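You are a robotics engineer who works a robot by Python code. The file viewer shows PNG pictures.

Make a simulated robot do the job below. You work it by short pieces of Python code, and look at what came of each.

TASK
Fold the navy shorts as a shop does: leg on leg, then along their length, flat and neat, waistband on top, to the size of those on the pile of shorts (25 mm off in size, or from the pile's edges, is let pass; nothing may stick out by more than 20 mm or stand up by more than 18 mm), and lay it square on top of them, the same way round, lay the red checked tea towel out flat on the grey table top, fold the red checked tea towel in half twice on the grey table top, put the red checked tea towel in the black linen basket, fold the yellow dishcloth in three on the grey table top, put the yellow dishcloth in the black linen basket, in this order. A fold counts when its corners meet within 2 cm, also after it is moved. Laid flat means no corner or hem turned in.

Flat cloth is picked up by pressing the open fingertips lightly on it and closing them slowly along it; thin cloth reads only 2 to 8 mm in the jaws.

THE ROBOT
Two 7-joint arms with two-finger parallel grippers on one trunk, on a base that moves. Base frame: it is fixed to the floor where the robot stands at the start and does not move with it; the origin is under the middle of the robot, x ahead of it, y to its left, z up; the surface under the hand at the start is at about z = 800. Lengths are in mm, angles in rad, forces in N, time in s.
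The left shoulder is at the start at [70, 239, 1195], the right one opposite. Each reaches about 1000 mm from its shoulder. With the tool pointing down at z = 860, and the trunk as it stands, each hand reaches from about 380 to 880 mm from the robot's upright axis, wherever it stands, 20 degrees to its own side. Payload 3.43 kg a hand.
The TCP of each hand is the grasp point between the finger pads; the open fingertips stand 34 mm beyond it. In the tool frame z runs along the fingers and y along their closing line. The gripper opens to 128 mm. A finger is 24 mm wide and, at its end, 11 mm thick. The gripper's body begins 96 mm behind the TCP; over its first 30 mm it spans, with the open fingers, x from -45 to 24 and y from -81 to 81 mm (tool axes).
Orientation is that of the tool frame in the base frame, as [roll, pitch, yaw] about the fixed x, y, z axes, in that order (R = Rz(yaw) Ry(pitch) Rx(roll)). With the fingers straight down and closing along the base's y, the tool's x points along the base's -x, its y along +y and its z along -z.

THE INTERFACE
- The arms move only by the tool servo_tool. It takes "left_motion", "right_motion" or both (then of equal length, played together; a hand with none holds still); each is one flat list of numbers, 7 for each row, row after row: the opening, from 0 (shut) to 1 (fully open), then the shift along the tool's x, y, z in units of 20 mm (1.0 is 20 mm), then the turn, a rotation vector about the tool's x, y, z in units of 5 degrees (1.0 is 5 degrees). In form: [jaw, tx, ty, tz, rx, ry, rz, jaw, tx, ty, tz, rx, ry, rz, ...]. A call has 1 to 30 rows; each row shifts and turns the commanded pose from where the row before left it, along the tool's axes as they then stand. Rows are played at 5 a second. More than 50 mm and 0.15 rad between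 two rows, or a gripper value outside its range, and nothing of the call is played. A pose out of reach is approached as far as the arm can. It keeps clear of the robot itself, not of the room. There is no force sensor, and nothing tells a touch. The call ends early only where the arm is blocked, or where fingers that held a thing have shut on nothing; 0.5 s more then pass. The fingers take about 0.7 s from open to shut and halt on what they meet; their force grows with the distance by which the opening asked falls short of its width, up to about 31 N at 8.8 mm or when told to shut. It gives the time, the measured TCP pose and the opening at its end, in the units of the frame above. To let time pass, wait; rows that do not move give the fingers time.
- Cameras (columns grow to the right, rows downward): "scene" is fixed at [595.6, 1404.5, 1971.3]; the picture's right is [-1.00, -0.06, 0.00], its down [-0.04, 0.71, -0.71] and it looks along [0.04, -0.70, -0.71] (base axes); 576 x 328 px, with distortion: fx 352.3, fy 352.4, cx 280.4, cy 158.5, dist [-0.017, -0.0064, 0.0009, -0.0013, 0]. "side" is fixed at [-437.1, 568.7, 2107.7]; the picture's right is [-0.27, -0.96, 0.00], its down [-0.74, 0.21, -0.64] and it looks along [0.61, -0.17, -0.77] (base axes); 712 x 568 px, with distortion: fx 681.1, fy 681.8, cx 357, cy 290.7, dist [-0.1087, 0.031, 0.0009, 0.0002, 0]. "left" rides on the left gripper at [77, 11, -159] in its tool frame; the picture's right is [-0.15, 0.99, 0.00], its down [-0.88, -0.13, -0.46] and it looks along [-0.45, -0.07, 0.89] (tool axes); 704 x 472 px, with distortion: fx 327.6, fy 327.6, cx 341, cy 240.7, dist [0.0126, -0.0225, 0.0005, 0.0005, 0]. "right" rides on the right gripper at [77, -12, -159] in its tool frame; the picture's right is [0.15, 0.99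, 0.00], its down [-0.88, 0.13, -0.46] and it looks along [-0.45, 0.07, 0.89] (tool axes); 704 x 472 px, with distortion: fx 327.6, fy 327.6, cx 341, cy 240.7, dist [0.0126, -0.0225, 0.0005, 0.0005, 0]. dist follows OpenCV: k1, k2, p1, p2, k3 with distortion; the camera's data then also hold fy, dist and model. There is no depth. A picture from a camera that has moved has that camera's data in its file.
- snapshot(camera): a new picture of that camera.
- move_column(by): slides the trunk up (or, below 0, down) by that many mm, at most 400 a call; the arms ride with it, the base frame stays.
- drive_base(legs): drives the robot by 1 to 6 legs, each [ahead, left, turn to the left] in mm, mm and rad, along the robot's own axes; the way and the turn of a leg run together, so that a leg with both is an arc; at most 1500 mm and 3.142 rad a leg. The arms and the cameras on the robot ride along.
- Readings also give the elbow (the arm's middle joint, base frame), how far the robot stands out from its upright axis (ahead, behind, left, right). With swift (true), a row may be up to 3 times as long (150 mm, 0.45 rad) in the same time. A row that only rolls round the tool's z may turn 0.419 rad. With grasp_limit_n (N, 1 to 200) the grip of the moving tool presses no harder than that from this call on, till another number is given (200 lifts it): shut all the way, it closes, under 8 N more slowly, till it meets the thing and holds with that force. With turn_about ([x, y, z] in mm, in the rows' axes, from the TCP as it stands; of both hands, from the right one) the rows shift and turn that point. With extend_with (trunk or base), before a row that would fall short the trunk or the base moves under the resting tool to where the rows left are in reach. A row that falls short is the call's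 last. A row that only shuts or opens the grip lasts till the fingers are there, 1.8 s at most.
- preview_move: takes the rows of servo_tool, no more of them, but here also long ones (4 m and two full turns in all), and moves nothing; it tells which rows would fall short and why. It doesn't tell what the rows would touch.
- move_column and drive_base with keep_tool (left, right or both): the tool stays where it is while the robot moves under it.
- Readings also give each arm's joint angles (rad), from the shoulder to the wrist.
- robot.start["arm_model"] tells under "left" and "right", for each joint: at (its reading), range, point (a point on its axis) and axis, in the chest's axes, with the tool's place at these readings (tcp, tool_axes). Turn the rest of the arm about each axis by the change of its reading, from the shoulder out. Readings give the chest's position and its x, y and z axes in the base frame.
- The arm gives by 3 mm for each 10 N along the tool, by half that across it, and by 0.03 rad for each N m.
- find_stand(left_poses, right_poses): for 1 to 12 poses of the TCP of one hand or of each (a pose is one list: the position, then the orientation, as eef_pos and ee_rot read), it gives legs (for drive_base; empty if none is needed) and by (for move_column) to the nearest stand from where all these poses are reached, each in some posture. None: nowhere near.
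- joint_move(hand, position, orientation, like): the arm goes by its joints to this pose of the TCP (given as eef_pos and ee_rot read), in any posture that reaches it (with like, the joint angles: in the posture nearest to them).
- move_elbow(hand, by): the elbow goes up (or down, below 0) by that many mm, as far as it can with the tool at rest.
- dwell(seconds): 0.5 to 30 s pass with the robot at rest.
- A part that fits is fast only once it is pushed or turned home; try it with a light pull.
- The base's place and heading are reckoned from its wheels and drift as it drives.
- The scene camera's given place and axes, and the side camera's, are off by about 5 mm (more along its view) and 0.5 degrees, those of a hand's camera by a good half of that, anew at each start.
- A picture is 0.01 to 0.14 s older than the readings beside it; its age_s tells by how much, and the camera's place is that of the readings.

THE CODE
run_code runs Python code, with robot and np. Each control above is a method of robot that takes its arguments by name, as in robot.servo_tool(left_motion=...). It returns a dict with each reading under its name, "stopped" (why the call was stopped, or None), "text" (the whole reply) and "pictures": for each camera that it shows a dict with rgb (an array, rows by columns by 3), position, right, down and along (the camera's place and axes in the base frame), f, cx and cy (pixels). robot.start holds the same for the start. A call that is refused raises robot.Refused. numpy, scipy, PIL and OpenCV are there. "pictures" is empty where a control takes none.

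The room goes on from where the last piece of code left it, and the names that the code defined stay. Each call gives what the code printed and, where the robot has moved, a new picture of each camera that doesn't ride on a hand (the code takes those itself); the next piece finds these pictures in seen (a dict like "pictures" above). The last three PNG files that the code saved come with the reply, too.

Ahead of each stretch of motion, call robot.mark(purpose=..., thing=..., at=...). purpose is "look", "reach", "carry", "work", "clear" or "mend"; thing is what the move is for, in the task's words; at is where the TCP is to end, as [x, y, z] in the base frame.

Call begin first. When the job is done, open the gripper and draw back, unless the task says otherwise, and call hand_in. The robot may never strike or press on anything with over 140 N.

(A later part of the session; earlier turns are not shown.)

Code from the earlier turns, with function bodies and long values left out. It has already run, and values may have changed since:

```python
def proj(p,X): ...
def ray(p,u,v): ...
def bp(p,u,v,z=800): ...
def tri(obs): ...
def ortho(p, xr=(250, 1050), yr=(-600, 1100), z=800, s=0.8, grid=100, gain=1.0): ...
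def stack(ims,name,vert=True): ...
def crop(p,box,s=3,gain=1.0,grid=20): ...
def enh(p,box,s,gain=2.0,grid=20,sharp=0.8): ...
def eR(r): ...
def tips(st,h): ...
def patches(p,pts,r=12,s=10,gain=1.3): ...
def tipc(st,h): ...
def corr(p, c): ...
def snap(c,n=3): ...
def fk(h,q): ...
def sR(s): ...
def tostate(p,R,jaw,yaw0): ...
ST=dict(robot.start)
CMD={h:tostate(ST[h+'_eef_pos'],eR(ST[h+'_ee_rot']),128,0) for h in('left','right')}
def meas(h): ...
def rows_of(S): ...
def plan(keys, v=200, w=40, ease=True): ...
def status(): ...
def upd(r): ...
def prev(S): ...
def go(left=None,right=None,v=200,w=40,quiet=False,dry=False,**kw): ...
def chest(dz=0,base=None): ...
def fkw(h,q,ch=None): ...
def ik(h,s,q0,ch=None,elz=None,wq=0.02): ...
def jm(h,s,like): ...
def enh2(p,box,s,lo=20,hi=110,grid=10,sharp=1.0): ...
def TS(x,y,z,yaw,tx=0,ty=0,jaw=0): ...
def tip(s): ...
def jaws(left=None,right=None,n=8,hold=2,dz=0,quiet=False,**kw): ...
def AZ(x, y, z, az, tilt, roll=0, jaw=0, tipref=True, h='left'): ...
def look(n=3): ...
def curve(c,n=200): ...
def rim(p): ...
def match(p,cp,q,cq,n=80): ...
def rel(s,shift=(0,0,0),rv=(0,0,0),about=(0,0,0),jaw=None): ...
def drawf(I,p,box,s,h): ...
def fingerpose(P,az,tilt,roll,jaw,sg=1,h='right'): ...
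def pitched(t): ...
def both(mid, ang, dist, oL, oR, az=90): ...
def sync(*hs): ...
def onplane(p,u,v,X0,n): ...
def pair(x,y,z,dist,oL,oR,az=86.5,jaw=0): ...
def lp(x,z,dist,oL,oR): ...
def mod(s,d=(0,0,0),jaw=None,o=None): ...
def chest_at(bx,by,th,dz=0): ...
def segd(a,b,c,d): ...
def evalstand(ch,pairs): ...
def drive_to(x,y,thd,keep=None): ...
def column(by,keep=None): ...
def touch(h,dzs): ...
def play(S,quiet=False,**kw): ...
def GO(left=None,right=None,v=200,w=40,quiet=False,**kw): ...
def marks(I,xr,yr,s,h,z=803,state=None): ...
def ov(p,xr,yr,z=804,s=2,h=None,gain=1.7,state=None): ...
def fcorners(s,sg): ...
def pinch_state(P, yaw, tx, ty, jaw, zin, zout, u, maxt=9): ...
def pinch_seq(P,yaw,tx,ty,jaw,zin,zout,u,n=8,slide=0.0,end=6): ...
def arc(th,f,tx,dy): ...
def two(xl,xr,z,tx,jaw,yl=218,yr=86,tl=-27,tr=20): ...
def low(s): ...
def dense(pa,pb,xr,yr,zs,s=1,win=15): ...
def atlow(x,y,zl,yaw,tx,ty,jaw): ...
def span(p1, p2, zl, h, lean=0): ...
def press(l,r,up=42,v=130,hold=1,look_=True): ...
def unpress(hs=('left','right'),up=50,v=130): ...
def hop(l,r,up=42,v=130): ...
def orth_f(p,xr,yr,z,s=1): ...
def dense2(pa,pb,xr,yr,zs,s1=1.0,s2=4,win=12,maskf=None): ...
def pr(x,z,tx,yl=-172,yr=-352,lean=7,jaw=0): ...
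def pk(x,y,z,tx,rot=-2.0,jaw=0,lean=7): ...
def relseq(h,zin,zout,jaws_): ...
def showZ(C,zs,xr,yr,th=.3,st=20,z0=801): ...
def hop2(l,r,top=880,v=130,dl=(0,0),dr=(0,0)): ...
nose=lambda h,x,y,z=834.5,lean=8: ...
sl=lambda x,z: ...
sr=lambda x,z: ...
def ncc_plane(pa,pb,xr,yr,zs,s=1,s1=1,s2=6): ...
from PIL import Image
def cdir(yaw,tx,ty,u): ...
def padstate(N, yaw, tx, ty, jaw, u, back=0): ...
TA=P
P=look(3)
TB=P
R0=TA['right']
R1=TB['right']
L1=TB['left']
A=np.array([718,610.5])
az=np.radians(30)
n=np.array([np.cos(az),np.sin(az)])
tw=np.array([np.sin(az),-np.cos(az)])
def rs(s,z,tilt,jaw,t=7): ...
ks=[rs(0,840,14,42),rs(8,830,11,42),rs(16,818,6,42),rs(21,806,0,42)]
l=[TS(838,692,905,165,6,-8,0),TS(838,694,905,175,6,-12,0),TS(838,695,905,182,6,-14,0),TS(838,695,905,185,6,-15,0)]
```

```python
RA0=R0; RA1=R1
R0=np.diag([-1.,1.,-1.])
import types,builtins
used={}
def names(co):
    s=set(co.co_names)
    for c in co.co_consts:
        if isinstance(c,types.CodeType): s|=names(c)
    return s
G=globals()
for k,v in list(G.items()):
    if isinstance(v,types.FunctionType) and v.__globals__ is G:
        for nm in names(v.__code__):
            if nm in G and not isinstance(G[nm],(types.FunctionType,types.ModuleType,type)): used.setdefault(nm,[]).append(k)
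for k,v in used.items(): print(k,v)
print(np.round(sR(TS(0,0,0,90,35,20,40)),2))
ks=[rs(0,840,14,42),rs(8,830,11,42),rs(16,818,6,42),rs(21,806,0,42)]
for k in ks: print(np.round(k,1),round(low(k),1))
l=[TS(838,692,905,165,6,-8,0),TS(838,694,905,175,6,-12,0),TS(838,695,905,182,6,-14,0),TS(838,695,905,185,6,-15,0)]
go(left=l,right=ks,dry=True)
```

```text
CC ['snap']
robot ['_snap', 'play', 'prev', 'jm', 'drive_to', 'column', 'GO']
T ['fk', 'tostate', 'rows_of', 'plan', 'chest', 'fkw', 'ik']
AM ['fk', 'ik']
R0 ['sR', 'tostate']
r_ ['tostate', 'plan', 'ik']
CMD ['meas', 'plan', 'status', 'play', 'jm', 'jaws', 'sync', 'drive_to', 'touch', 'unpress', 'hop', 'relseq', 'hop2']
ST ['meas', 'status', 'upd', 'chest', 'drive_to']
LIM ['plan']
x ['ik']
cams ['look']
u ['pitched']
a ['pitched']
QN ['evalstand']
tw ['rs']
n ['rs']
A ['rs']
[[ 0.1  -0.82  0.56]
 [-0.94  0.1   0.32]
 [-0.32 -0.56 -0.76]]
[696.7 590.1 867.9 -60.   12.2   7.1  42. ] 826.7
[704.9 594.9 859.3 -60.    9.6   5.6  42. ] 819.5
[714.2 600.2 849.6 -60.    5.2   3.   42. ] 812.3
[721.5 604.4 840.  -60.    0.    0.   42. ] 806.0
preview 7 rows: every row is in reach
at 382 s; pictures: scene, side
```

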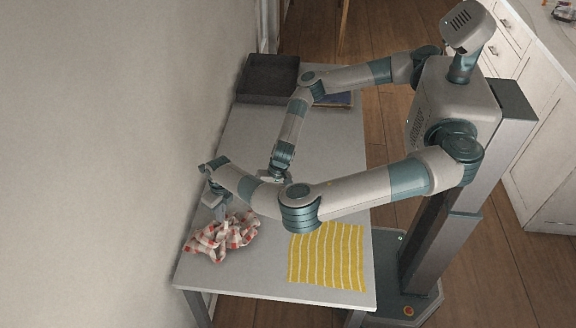

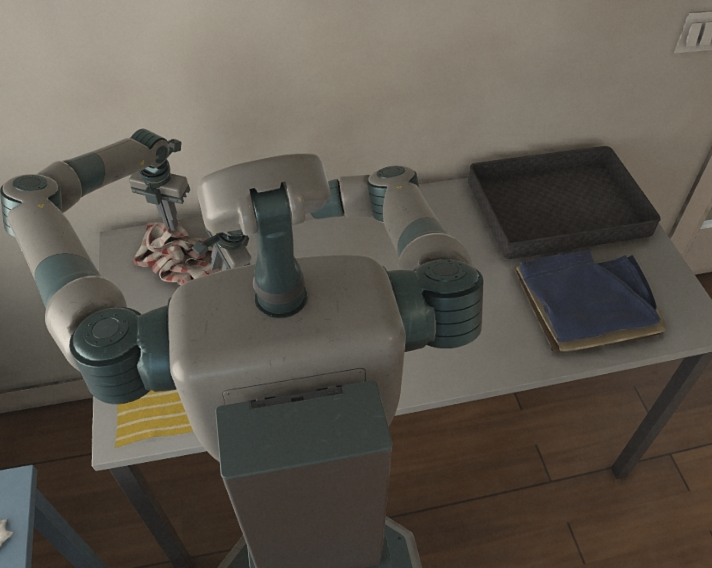

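```python
GO(left=l[:3],right=ks[:3],v=50,w=35)
P=look(3)
enh(P['right'],(270,110,470,290),6,gain=1.5,grid=20).save('/tmp/b.png')
enh(P['left'],(352,100,704,400),3,gain=1.5,grid=20).save('/tmp/a.png')
```

```text
left meas [837.4 704.7 937.7 181.9   6.  -14.2   2.5] err [ 2.9  1.5 -0.1 -0.1  0.  -0.2] q [ 1.42  0.6  -1.72  1.2  -1.46  1.07  0.65] elb [532.0, 937.0, 1258.0]
right meas [714.8 601.2 849.6 -59.9   5.1   3.1  41.8] err [ 0.6  1.  -0.   0.1 -0.1  0.1] q [ 1.25 -0.07 -1.72  1.1  -1.88  1.23 -0.91] elb [532.0, 302.0, 1179.0]
t 384.8 chest [77.4, 508.4, 1317.3] base [71.8, 504.9, -0.058]
at 385 s; pictures: scene, side, b.png, a.png
```

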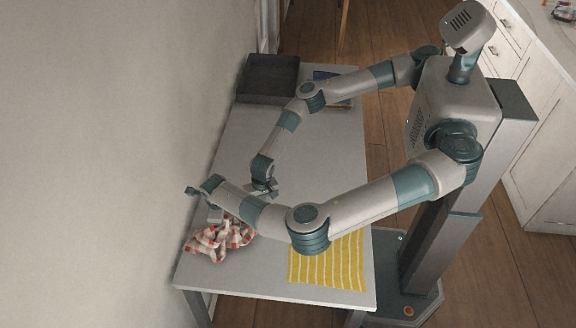

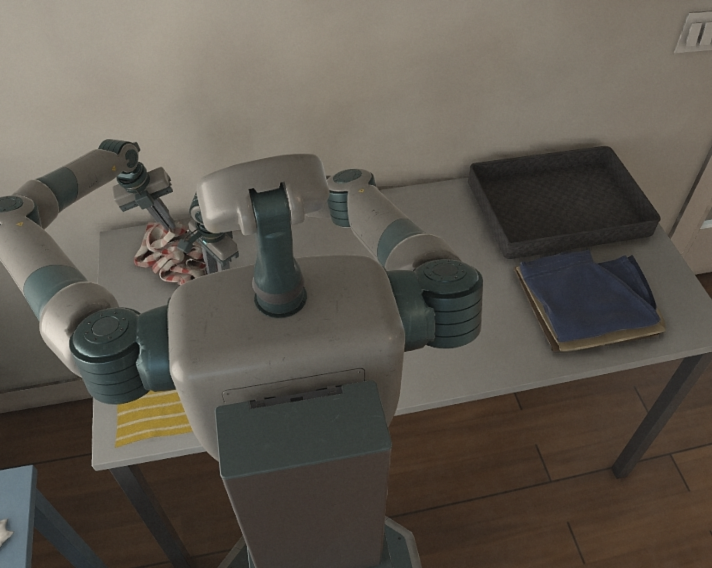

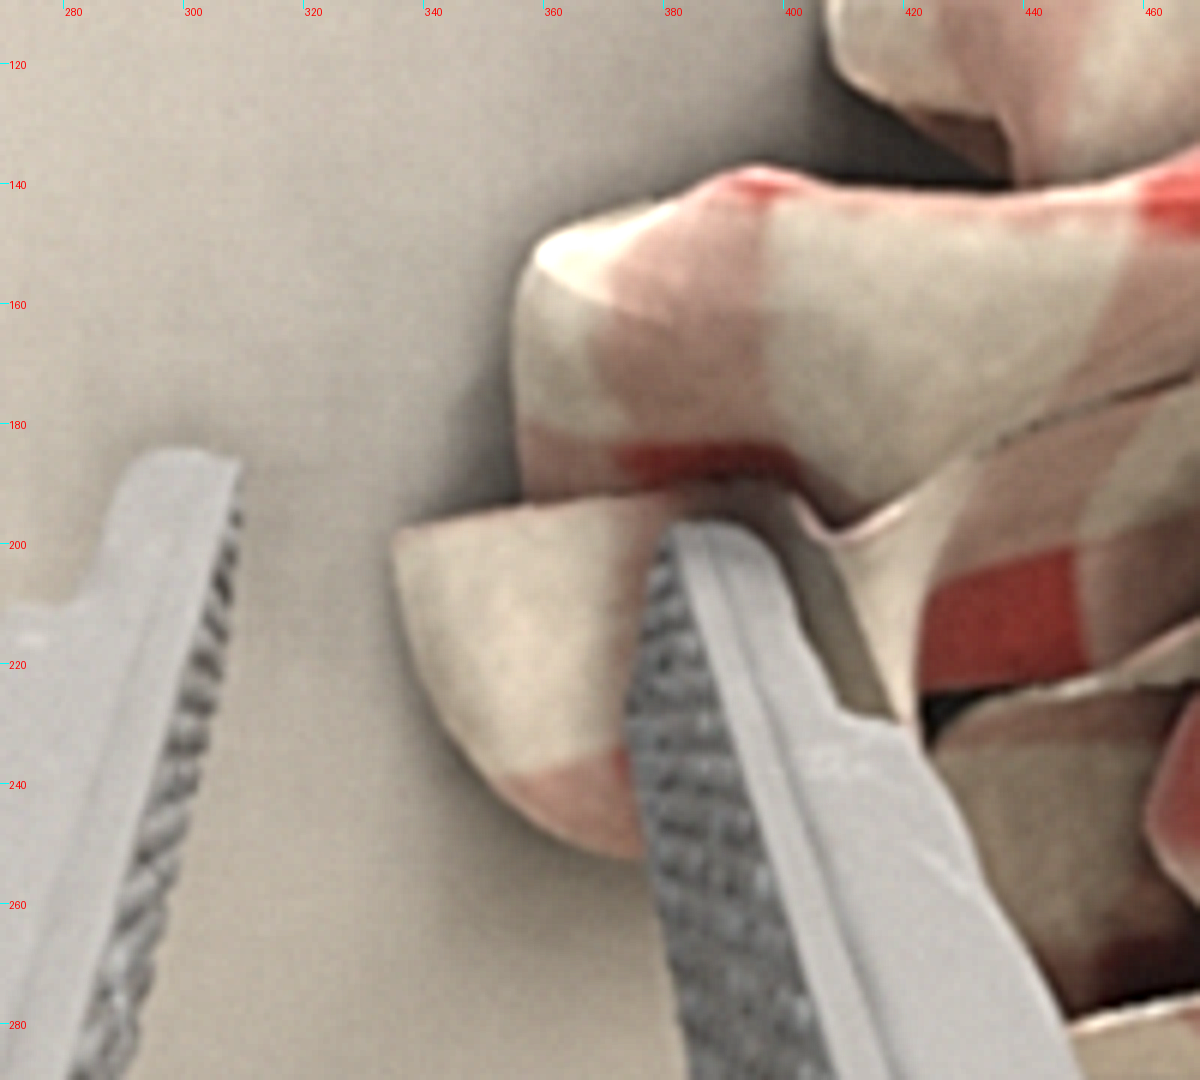

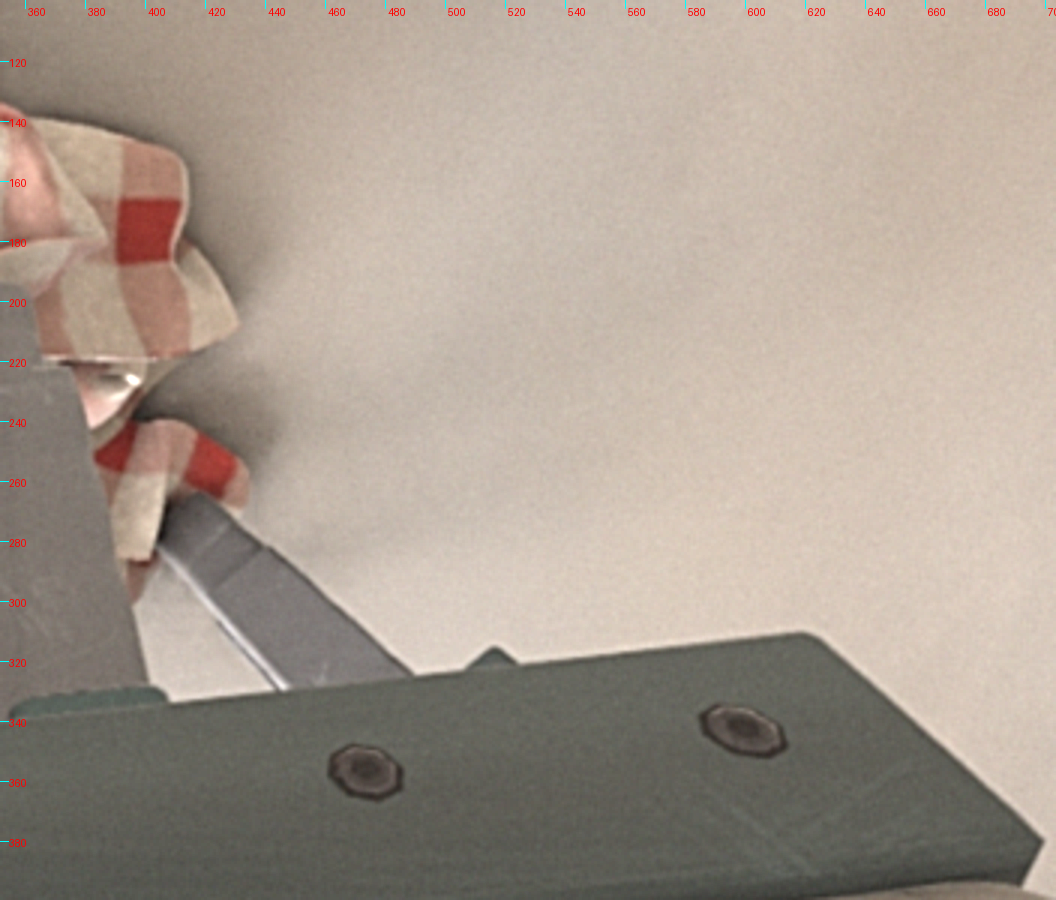

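```python
GO(right=[rs(1,816,6,42)],v=30,w=35,quiet=True)
P=look(3)
enh(P['right'],(270,110,470,290),6,gain=1.5,grid=20).save('/tmp/b.png')
```

```text
at 386 s; pictures: scene, side, b.png
```

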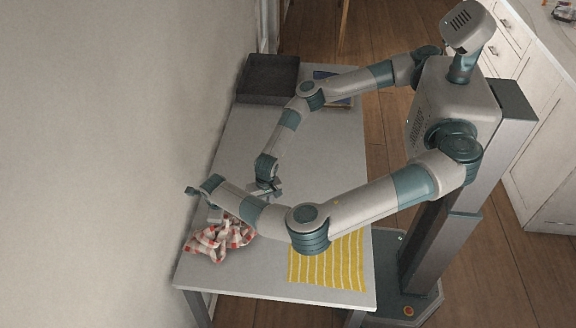

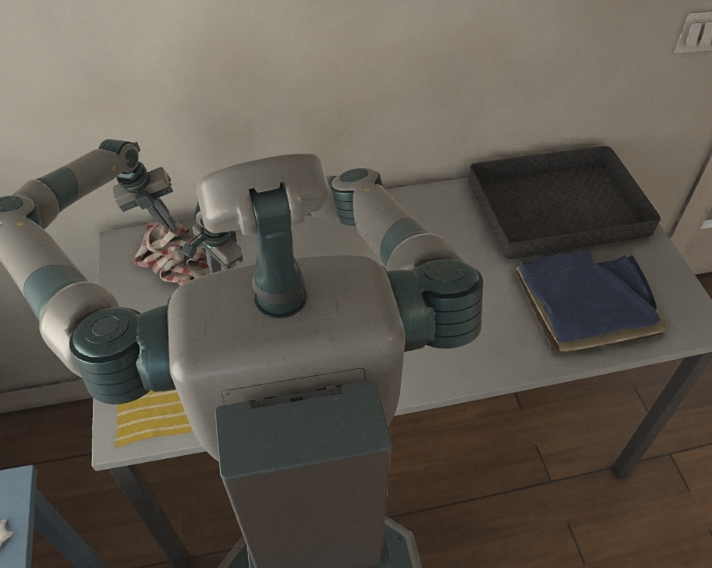

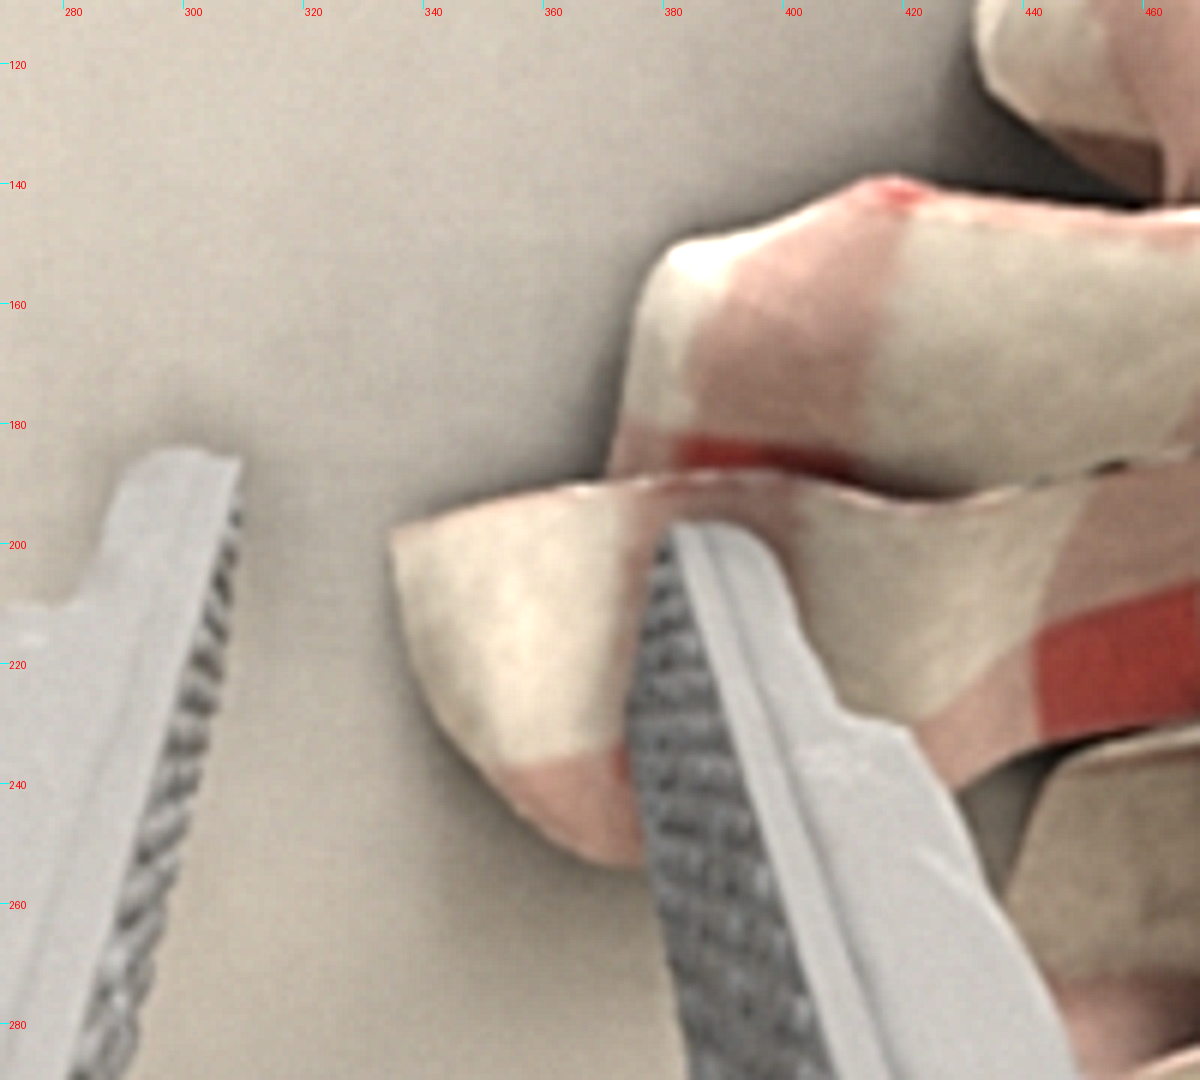

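```python
GO(right=[rs(-12,813,5,42,t=2),rs(-17,806.5,3,42,t=0)],v=30,w=35,quiet=True)
P=look(3)
enh(P['right'],(270,110,470,290),6,gain=1.5,grid=20).save('/tmp/b.png'); print(low(CMD['right']))
```

```text
803.6465891444386
at 387 s; pictures: scene, side, b.png
```

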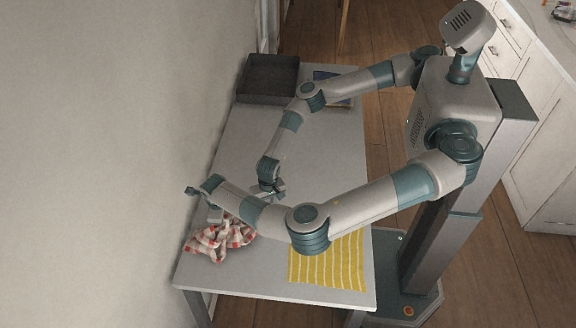

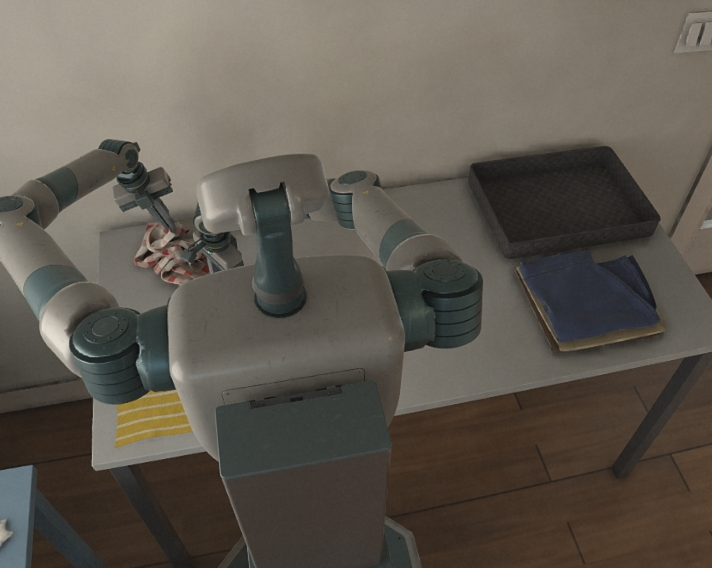

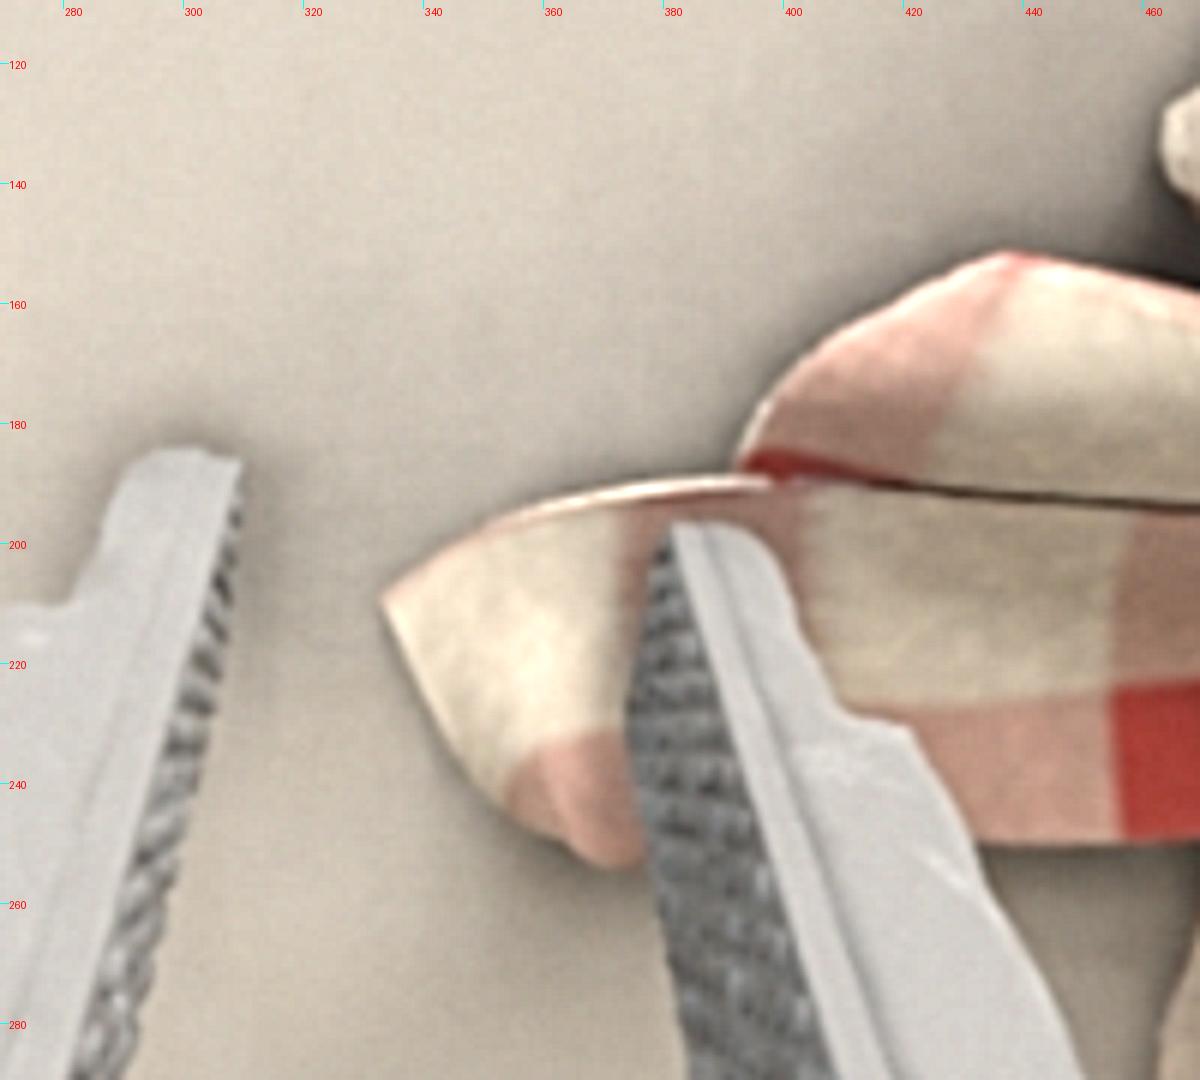

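```python
PA=A+n*(-17)
def myp(Pxy,yaw,u,jaw,zin,zout,maxt=9,lean=(0,0)):
    # u: outer->inner; inner pad fixed at Pxy, zin; outer finger's lowest edge at zout
    u=np.array(u,float)
    t=min(maxt,np.degrees(np.arcsin(np.clip((zin-zout)/(jaw+11),-1,1))))
    return padstate((Pxy[0],Pxy[1],zin),yaw,lean[0]+t*u[0],lean[1]+t*u[1],jaw,-u)
seq=[myp(PA,-60,n,j,805,801.2) for j in (42,37,32,27,22,17,12,7,2)]
for s in seq: print(np.round(s,1),round(low(s),1))
last=seq[-1].copy(); last[6]=0
play({'right':seq+[last]*3})
P=look(3)
enh(P['right'],(250,110,450,290),6,gain=1.5,grid=20).save('/tmp/b.png')
```

```text
[683.  590.3 837.4 -60.    3.6   2.1  42. ] 801.1
[685.  591.4 837.4 -60.    3.9   2.3  37. ] 801.1
[686.9 592.5 837.5 -60.    4.4   2.5  32. ] 801.1
[688.7 593.6 837.5 -60.    5.    2.9  27. ] 801.0
[690.4 594.6 837.5 -60.    5.7   3.3  22. ] 801.0
[692.  595.5 837.5 -60.    6.8   3.9  17. ] 801.0
[693.5 596.4 837.6 -60.    7.8   4.5  12. ] 801.2
[695.7 597.6 838.  -60.    7.8   4.5   7. ] 801.9
[697.8 598.8 838.4 -60.    7.8   4.5   2. ] 802.7
left meas [837.3 704.5 937.7 181.8   6.  -14.2   2.5] err [ 2.8  1.3 -0.1 -0.2  0.  -0.2] q [ 1.42  0.6  -1.72  1.2  -1.46  1.07  0.65] elb [532.0, 937.0, 1258.0]
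right meas [699.4 600.2 839.8 -59.9   6.6   3.7   0. ] err [ 1.6  1.4  1.4  0.1 -1.2 -0.8] q [ 1.24 -0.04 -1.74  1.19 -1.93  1.21 -0.83] elb [531.0, 289.0, 1173.0]
t 395.1 chest [77.4, 508.3, 1317.3] base [71.9, 504.9, -0.058]
at 395 s; pictures: scene, side, b.png
```

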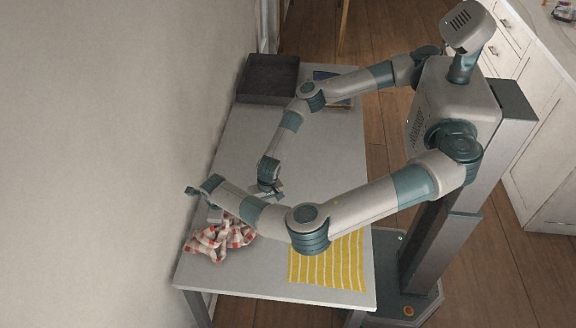

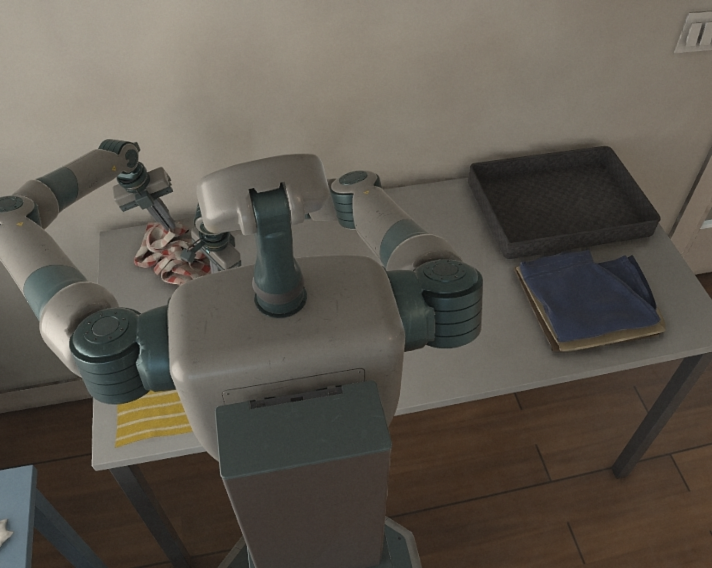

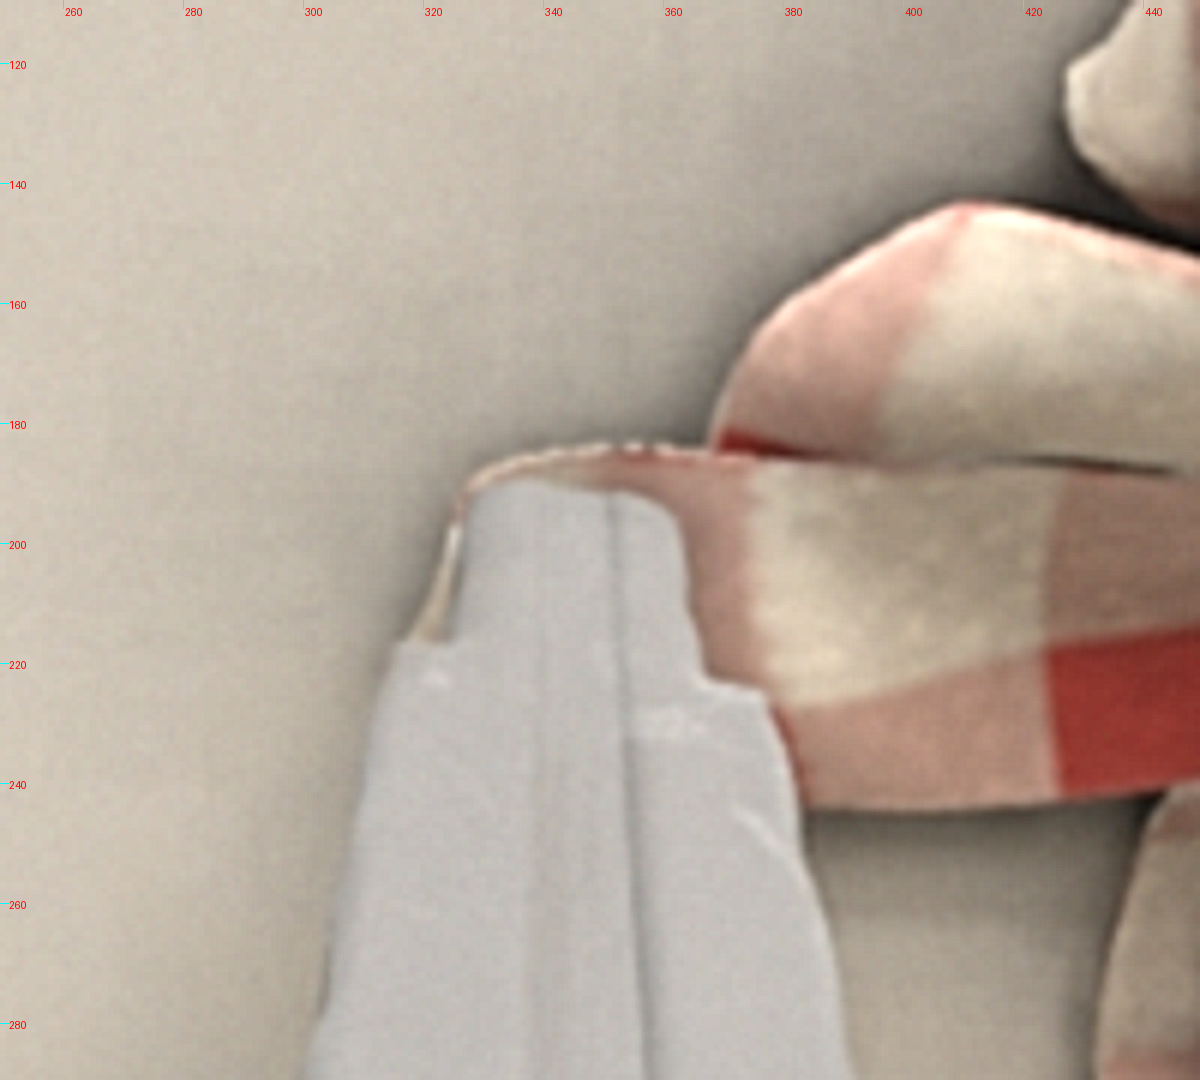

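```python
robot.mark(purpose="mend",thing="red checked tea towel",at=[float(v) for v in CMD['right'][:3]])
seq=[myp(PA,-60,n,j,zi,zo) for j,zi,zo in ((4,807,806),(14,807,807),(24,807,807),(34,807,807),(42,806,805),(42,806,805))]
play({'right':seq})
P=look(3)
enh(P['right'],(270,110,470,290),6,gain=1.5,grid=20).save('/tmp/b.png')
```

```text
left meas [836.9 704.5 938.1 181.8   6.  -14.2   2.5] err [ 2.4  1.3  0.3 -0.2  0.  -0.2] q [ 1.42  0.61 -1.72  1.21 -1.46  1.07  0.65] elb [532.0, 938.0, 1258.0]
right meas [683.5 591.6 838.2 -59.9   4.5   2.3  42.5] err [-1.   0.4 -1.4  0.1  3.5  1.8] q [ 1.24 -0.02 -1.75  1.23 -1.9   1.24 -0.82] elb [531.0, 283.0, 1172.0]
t 396.3 chest [77.3, 508.2, 1317.3] base [71.9, 504.9, -0.058]
at 396 s; pictures: scene, side, b.png
```

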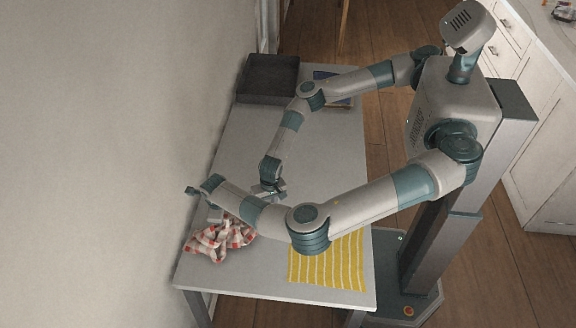

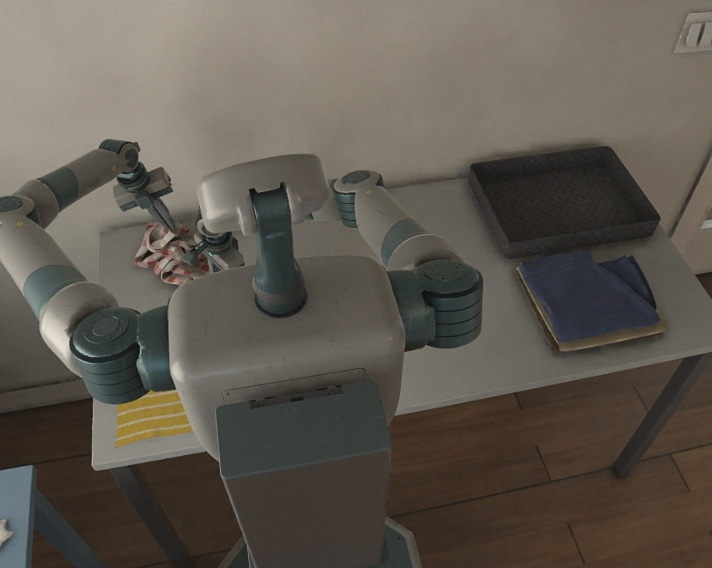

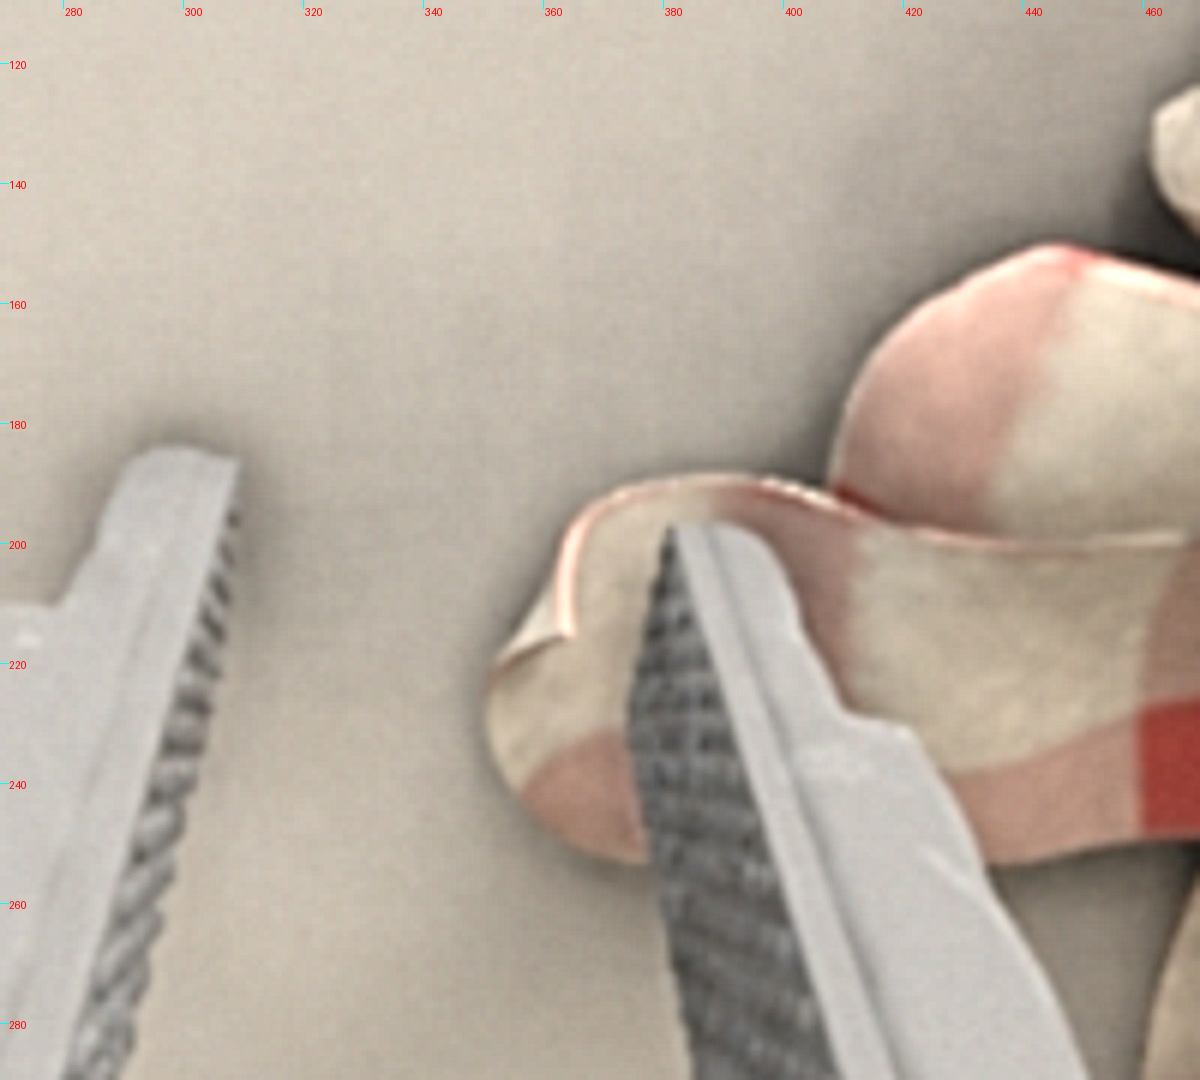

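```python
print(ST.keys()); print(ST.get('text')); print(CMD['right'],meas('right'),low(meas('right')))
for s in seq: print(np.round(s,1))
import dis
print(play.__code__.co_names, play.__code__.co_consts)
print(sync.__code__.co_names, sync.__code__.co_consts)
```

```text
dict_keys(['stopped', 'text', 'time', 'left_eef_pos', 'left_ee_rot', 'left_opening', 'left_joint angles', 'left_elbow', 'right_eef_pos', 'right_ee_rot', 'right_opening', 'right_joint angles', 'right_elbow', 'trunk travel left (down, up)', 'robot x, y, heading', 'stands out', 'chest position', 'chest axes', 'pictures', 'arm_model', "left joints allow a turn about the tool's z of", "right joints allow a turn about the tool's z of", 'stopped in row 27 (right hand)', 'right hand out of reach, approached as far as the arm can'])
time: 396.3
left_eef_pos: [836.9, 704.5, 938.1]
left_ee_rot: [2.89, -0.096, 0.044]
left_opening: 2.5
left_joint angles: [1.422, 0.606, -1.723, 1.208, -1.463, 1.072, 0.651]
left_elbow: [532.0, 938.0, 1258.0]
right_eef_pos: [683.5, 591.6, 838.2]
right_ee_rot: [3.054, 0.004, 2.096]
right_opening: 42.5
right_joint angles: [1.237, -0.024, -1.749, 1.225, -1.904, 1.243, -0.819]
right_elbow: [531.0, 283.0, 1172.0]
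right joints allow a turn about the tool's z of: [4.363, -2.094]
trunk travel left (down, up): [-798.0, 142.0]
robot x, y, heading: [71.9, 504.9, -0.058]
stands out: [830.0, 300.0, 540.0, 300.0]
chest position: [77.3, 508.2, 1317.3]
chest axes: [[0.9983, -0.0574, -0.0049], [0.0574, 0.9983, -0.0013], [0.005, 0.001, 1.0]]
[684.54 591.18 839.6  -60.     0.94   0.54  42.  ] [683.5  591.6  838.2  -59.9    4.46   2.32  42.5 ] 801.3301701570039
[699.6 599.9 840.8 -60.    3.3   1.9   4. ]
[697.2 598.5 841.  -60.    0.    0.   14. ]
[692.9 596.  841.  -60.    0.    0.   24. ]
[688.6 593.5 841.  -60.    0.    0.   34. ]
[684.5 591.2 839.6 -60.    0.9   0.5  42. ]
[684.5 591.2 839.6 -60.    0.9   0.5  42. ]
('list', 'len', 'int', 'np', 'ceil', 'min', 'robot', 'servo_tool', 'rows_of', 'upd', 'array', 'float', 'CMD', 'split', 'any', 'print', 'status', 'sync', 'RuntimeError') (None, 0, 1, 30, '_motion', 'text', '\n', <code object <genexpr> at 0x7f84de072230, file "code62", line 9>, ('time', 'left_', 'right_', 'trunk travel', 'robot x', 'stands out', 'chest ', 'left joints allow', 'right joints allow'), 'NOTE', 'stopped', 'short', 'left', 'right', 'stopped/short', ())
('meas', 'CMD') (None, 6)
at 396 s; pictures: none, as the robot has not moved
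```

```python
r=robot.snapshot(camera='right'); print(r['text'][:900])
p=r['pictures']['right']; print(p['position'],P['right']['position'])
s=CMD['right']; print(s[:3]+sR(s)@np.array([77,-12,-159]))
s=meas('right'); print(s[:3]+sR(s)@np.array([77,-12,-159]))
```

```text
taken
[622.8 646.1 994.6] [623.09 645.42 994.41]
[633.05 650.37 998.34]
[622.2  645.8  995.23]
at 396 s; pictures: none, as the robot has not moved
```

```python
sync('left','right'); print(CMD)
CMD['left'][6]=0; CMD['right'][6]=42
def PLAY(left=None,right=None,**kw):
    S={}
    if left is not None: S['left']=[CMD['left'].copy()]+[np.array(s,float) for s in left]
    if right is not None: S['right']=[CMD['right'].copy()]+[np.array(s,float) for s in right]
    return play(S,**kw)
m=meas('right'); c=cdir(m[3],m[4],m[5],n); PA=(tip(m)+c*21)[:2]; print(PA,tip(m)+c*21)
seq=[myp(PA,-60,n,j,803.2,800.0) for j in (42,37,32,27,22,17,12,7)]+[myp(PA,-60,n,2,803.2,800.8)]
last=seq[-1].copy(); last[6]=0
robot.mark(purpose="reach",thing="red checked tea towel",at=[float(v) for v in last[:3]])
PLAY(right=seq+[last])
P=look(3)
enh(P['right'],(250,110,450,290),6,gain=1.5,grid=20).save('/tmp/b.png')
```

```text
{'left': array([836.9 , 704.5 , 938.1 , 181.82,   6.01, -14.19,   0.  ]), 'right': array([683.5 , 591.6 , 838.2 , -59.9 ,   4.46,   2.32,  42.  ])}
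[704.24 603.47] [704.24 603.47 806.17]
left meas [836.9 704.6 938.  181.8   6.  -14.2   2.5] err [ 0.   0.1 -0.1  0.   0.   0. ] q [ 1.42  0.61 -1.72  1.21 -1.46  1.07  0.65] elb [532.0, 938.0, 1258.0]
right meas [699.6 600.2 836.4 -60.2   7.6   4.7   1.8] err [ 0.8 -0.1 -0.2 -0.2 -0.2  0.2] q [ 1.23 -0.03 -1.75  1.21 -1.95  1.18 -0.81] elb [530.0, 284.0, 1170.0]
t 398.8 chest [77.3, 508.3, 1317.3] base [71.9, 504.9, -0.058]
at 399 s; pictures: scene, side, b.png
```

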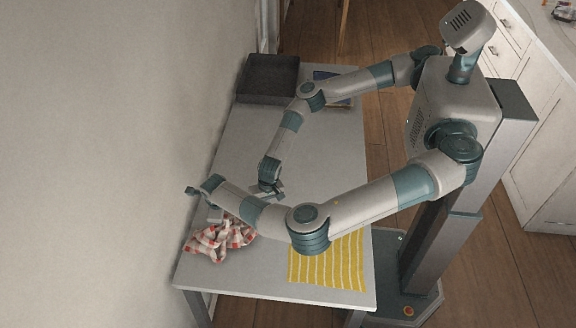

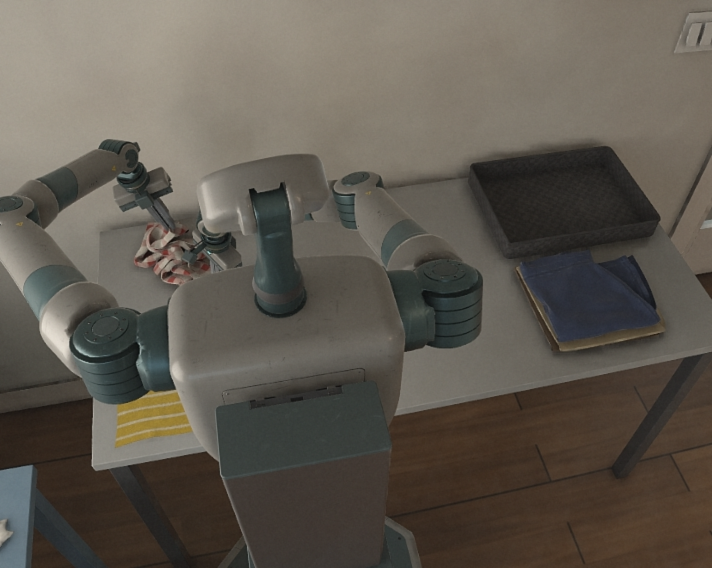

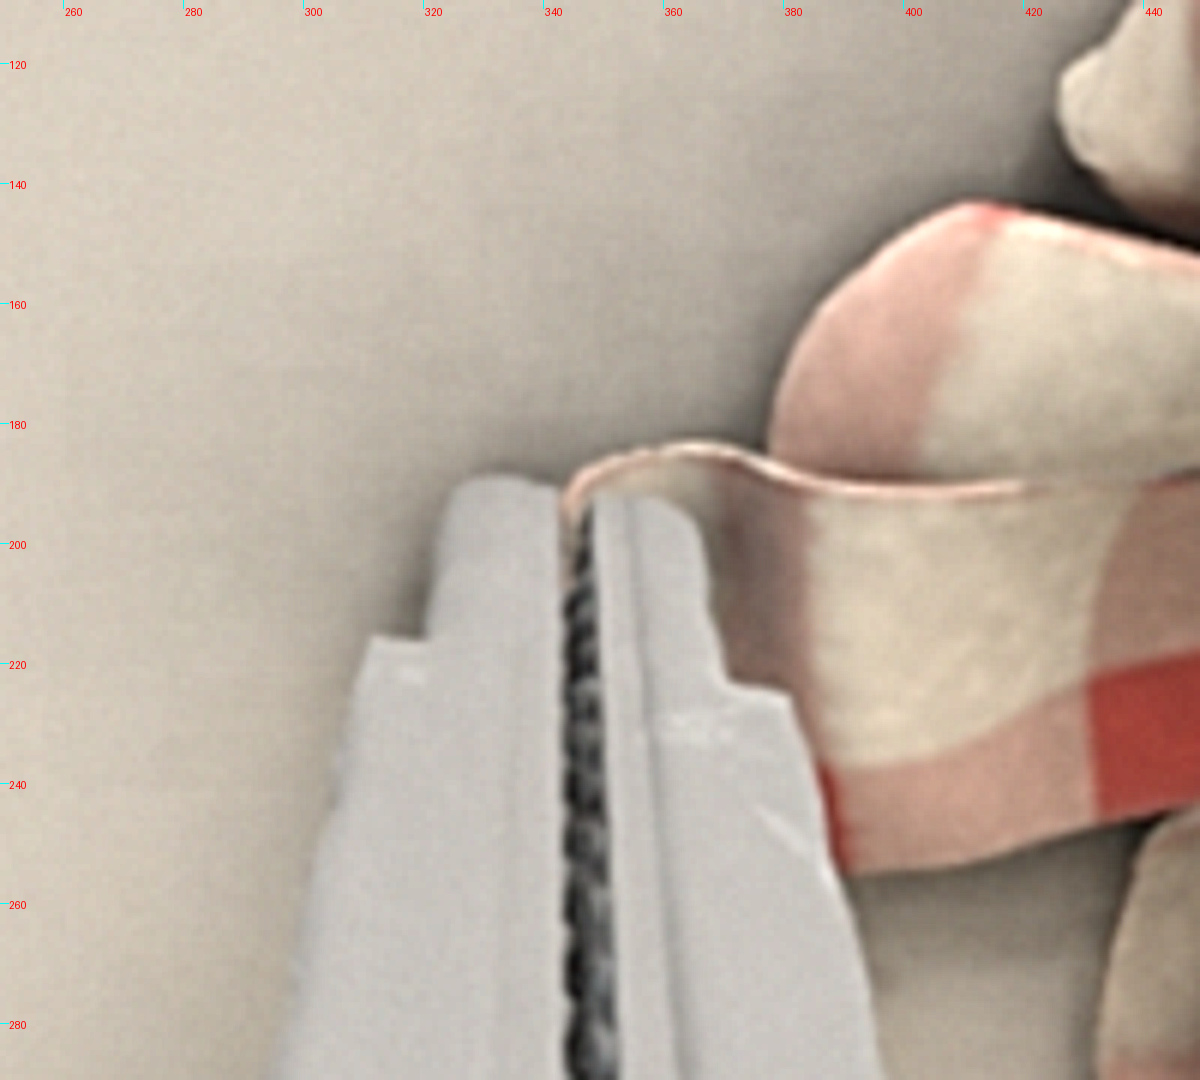

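```python
lk=[TS(835,710,930,195,8,-14,0),TS(810,735,1020,230,12,-12,0),TS(780,740,1130,262,18,-10,0)]
rk=[TS(705,590,860,-55,10,10,0),TS(725,470,1000,-40,14,18,0),TS(750,300,1130,-28,18,22,0)]
go(left=lk,right=rk,dry=True)
th=np.radians(-3.4)
def TF(u,v,base=(60,240)):  # table-aligned offsets from a base point
    return base[0]+u*np.cos(th)-v*np.sin(th), base[1]+u*np.sin(th)+v*np.cos(th)
for bx,dz in ((60,255),(20,255),(60,120)):
    ch=chest_at(bx,242,-3.4,dz)
    prs=[]
    for u,z,t in ((830,1290,35),(820,1230,30),(700,1100,25),(550,950,20),(400,830,20),(360,806,20)):
        prs.append((TS(*TF(u,305),z,266,t,-10,0),TS(*TF(u,-305),z,-28,t,22,0)))
    print(bx,dz,evalstand(ch,prs))
```

```text
preview 13 rows: every row is in reach
60 255 (np.float64(0.0016233362902024191), np.float64(478.90084430967613), [('left', array([ 1.42,  0.77, -1.17,  1.47, -1.98,  1.28,  2.23]), 0), ('right', array([ 1.47,  0.84, -1.28,  1.36, -1.59,  1.06, -2.23]), 0), ('left', array([ 1.38,  0.76, -1.22,  1.44, -1.94,  1.25,  2.21]), 0), ('right', array([ 1.4 ,  0.83, -1.29,  1.32, -1.57,  1.06, -2.27]), 0), ('left', array([ 1.08,  0.92, -1.17,  1.79, -2.08,  1.21,  2.39]), 0), ('right', array([ 1.26,  1.02, -1.46,  1.68, -1.66,  0.86, -2.09]), 0), ('left', array([ 0.63,  1.02, -1.1 ,  2.01, -2.33,  1.1 ,  2.53]), 0), ('right', array([ 1.17,  1.13, -1.83,  1.89, -1.97,  0.54, -1.82]), 0), ('left', array([-0.33,  0.5 , -0.12,  2.08, -2.68,  1.26,  1.88]), 0), ('right', array([ 0.76,  1.17, -1.83,  1.96, -2.79,  0.38, -1.24]), 0), ('left', array([-0.44,  0.37, -0.  ,  2.07, -2.72,  1.23,  1.72]), 0), ('right', array([ 0.45,  1.18, -1.56,  1.95, -2.84,  0.4 , -1.31]), 0)])
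20 255 (np.float64(0.0015068745499724407), np.float64(478.9008442719518), [('left', array([ 1.47,  0.69, -1.21,  1.29, -1.94,  1.23,  2.13]), 0), ('right', array([ 1.48,  0.74, -1.26,  1.17, -1.57,  1.07, -2.34]), 0), ('left', array([ 1.42,  0.68, -1.26,  1.25, -1.9 ,  1.21,  2.11]), 0), ('right', array([ 1.42,  0.72, -1.27,  1.12, -1.55,  1.09, -2.38]), 0), ('left', array([ 1.12,  0.86, -1.19,  1.64, -2.04,  1.19,  2.31]), 0), ('right', array([ 1.25,  0.94, -1.41,  1.53, -1.62,  0.9 , -2.18]), 0), ('left', array([ 0.7 ,  0.97, -1.11,  1.89, -2.28,  1.09,  2.46]), 0), ('right', array([ 1.14,  1.07, -1.74,  1.78, -1.85,  0.58, -1.94]), 0), ('left', array([-0.15,  0.72, -0.39,  2.  , -2.63,  1.15,  2.14]), 0), ('right', array([ 0.87,  1.12, -1.88,  1.89, -2.64,  0.36, -1.33]), 0), ('left', array([-0.33,  0.5 , -0.14,  2.01, -2.69,  1.19,  1.87]), 0), ('right', array([ 0.7 ,  1.13, -1.79,  1.89, -2.82,  0.36, -1.22]), 0)])
60 120 (np.float64(0.0017147003351219207), np.float64(478.90084434267703), [('left', array([ 1.69,  0.72, -1.23,  1.35, -1.82,  1.41,  2.17]), 0), ('right', array([ 1.66,  0.78, -1.21,  1.25, -1.54,  1.28, -2.24]), 0), ('left', array([ 1.63,  0.73, -1.26,  1.37, -1.79,  1.4 ,  2.18]), 0), ('right', array([ 1.59,  0.79, -1.23,  1.26, -1.52,  1.29, -2.25]), 0), ('left', array([ 1.38,  0.95, -1.24,  1.83, -1.87,  1.36,  2.41]), 0), ('right', array([ 1.42,  1.04, -1.33,  1.73, -1.57,  1.12, -2.05]), 0), ('left', array([ 1.02,  1.14, -1.26,  2.19, -2.09,  1.23,  2.63]), 0), ('right', array([ 1.28,  1.25, -1.6 ,  2.08, -1.79,  0.83, -1.86]), 0), ('left', array([ 0.53,  1.25, -1.28,  2.4 , -2.62,  1.07,  2.86]), 0), ('right', array([ 1.07,  1.36, -1.91,  2.28, -2.47,  0.56, -1.44]), 0), ('left', array([ 0.41,  1.26, -1.3 ,  2.42, -2.78,  1.04,  2.93]), 0), ('right',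 array([ 0.96,  1.38, -1.93,  2.3 , -2.7 ,  0.53, -1.29]), 0)])
at 399 s; pictures: scene, side
```

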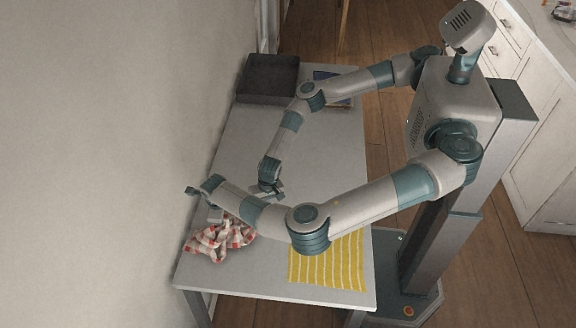

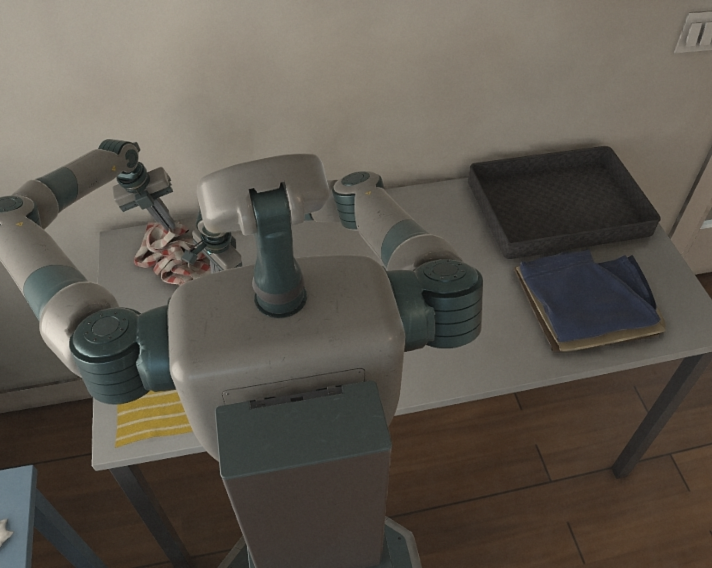

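```python
robot.mark(purpose="work",thing="red checked tea towel",at=[float(v) for v in lk[-1][:3]])
GO(left=lk,right=rk,v=170,w=50)
P=look(3)
def big(p,s=2): return Image.fromarray(np.clip(p['rgb'],0,255).astype('uint8')).resize((int(p['rgb'].shape[1]*s),int(p['rgb'].shape[0]*s)),Image.LANCZOS)
stack([big(P['left'],1),big(P['right'],1)],'/tmp/a.png',vert=False)
enh(P['side'],(60,60,420,330),4,gain=1.5,grid=50).save('/tmp/b.png')
```

```text
left meas [ 769.2  744.4 1162.2  261.9   17.7   -9.7    2.9] err [-0.3 -1.4  0.4 -0.1 -0.3  0.3] q [ 1.83  0.87 -1.75  1.76 -1.56  1.23  2.38] elb [463.0, 1032.0, 1387.1]
right meas [ 739.7  285.9 1158.6  -28.3   18.1   22.     1.4] err [-0.1 -1.6 -1.3 -0.3  0.1 -0. ] q [ 1.62  0.81 -1.51  1.76 -1.52  1.17 -1.75] elb [428.0, -42.0, 1336.0]
t 403.0 chest [76.5, 506.6, 1316.4] base [71.8, 504.9, -0.058]
at 403 s; pictures: scene, side, a.png, b.png
```

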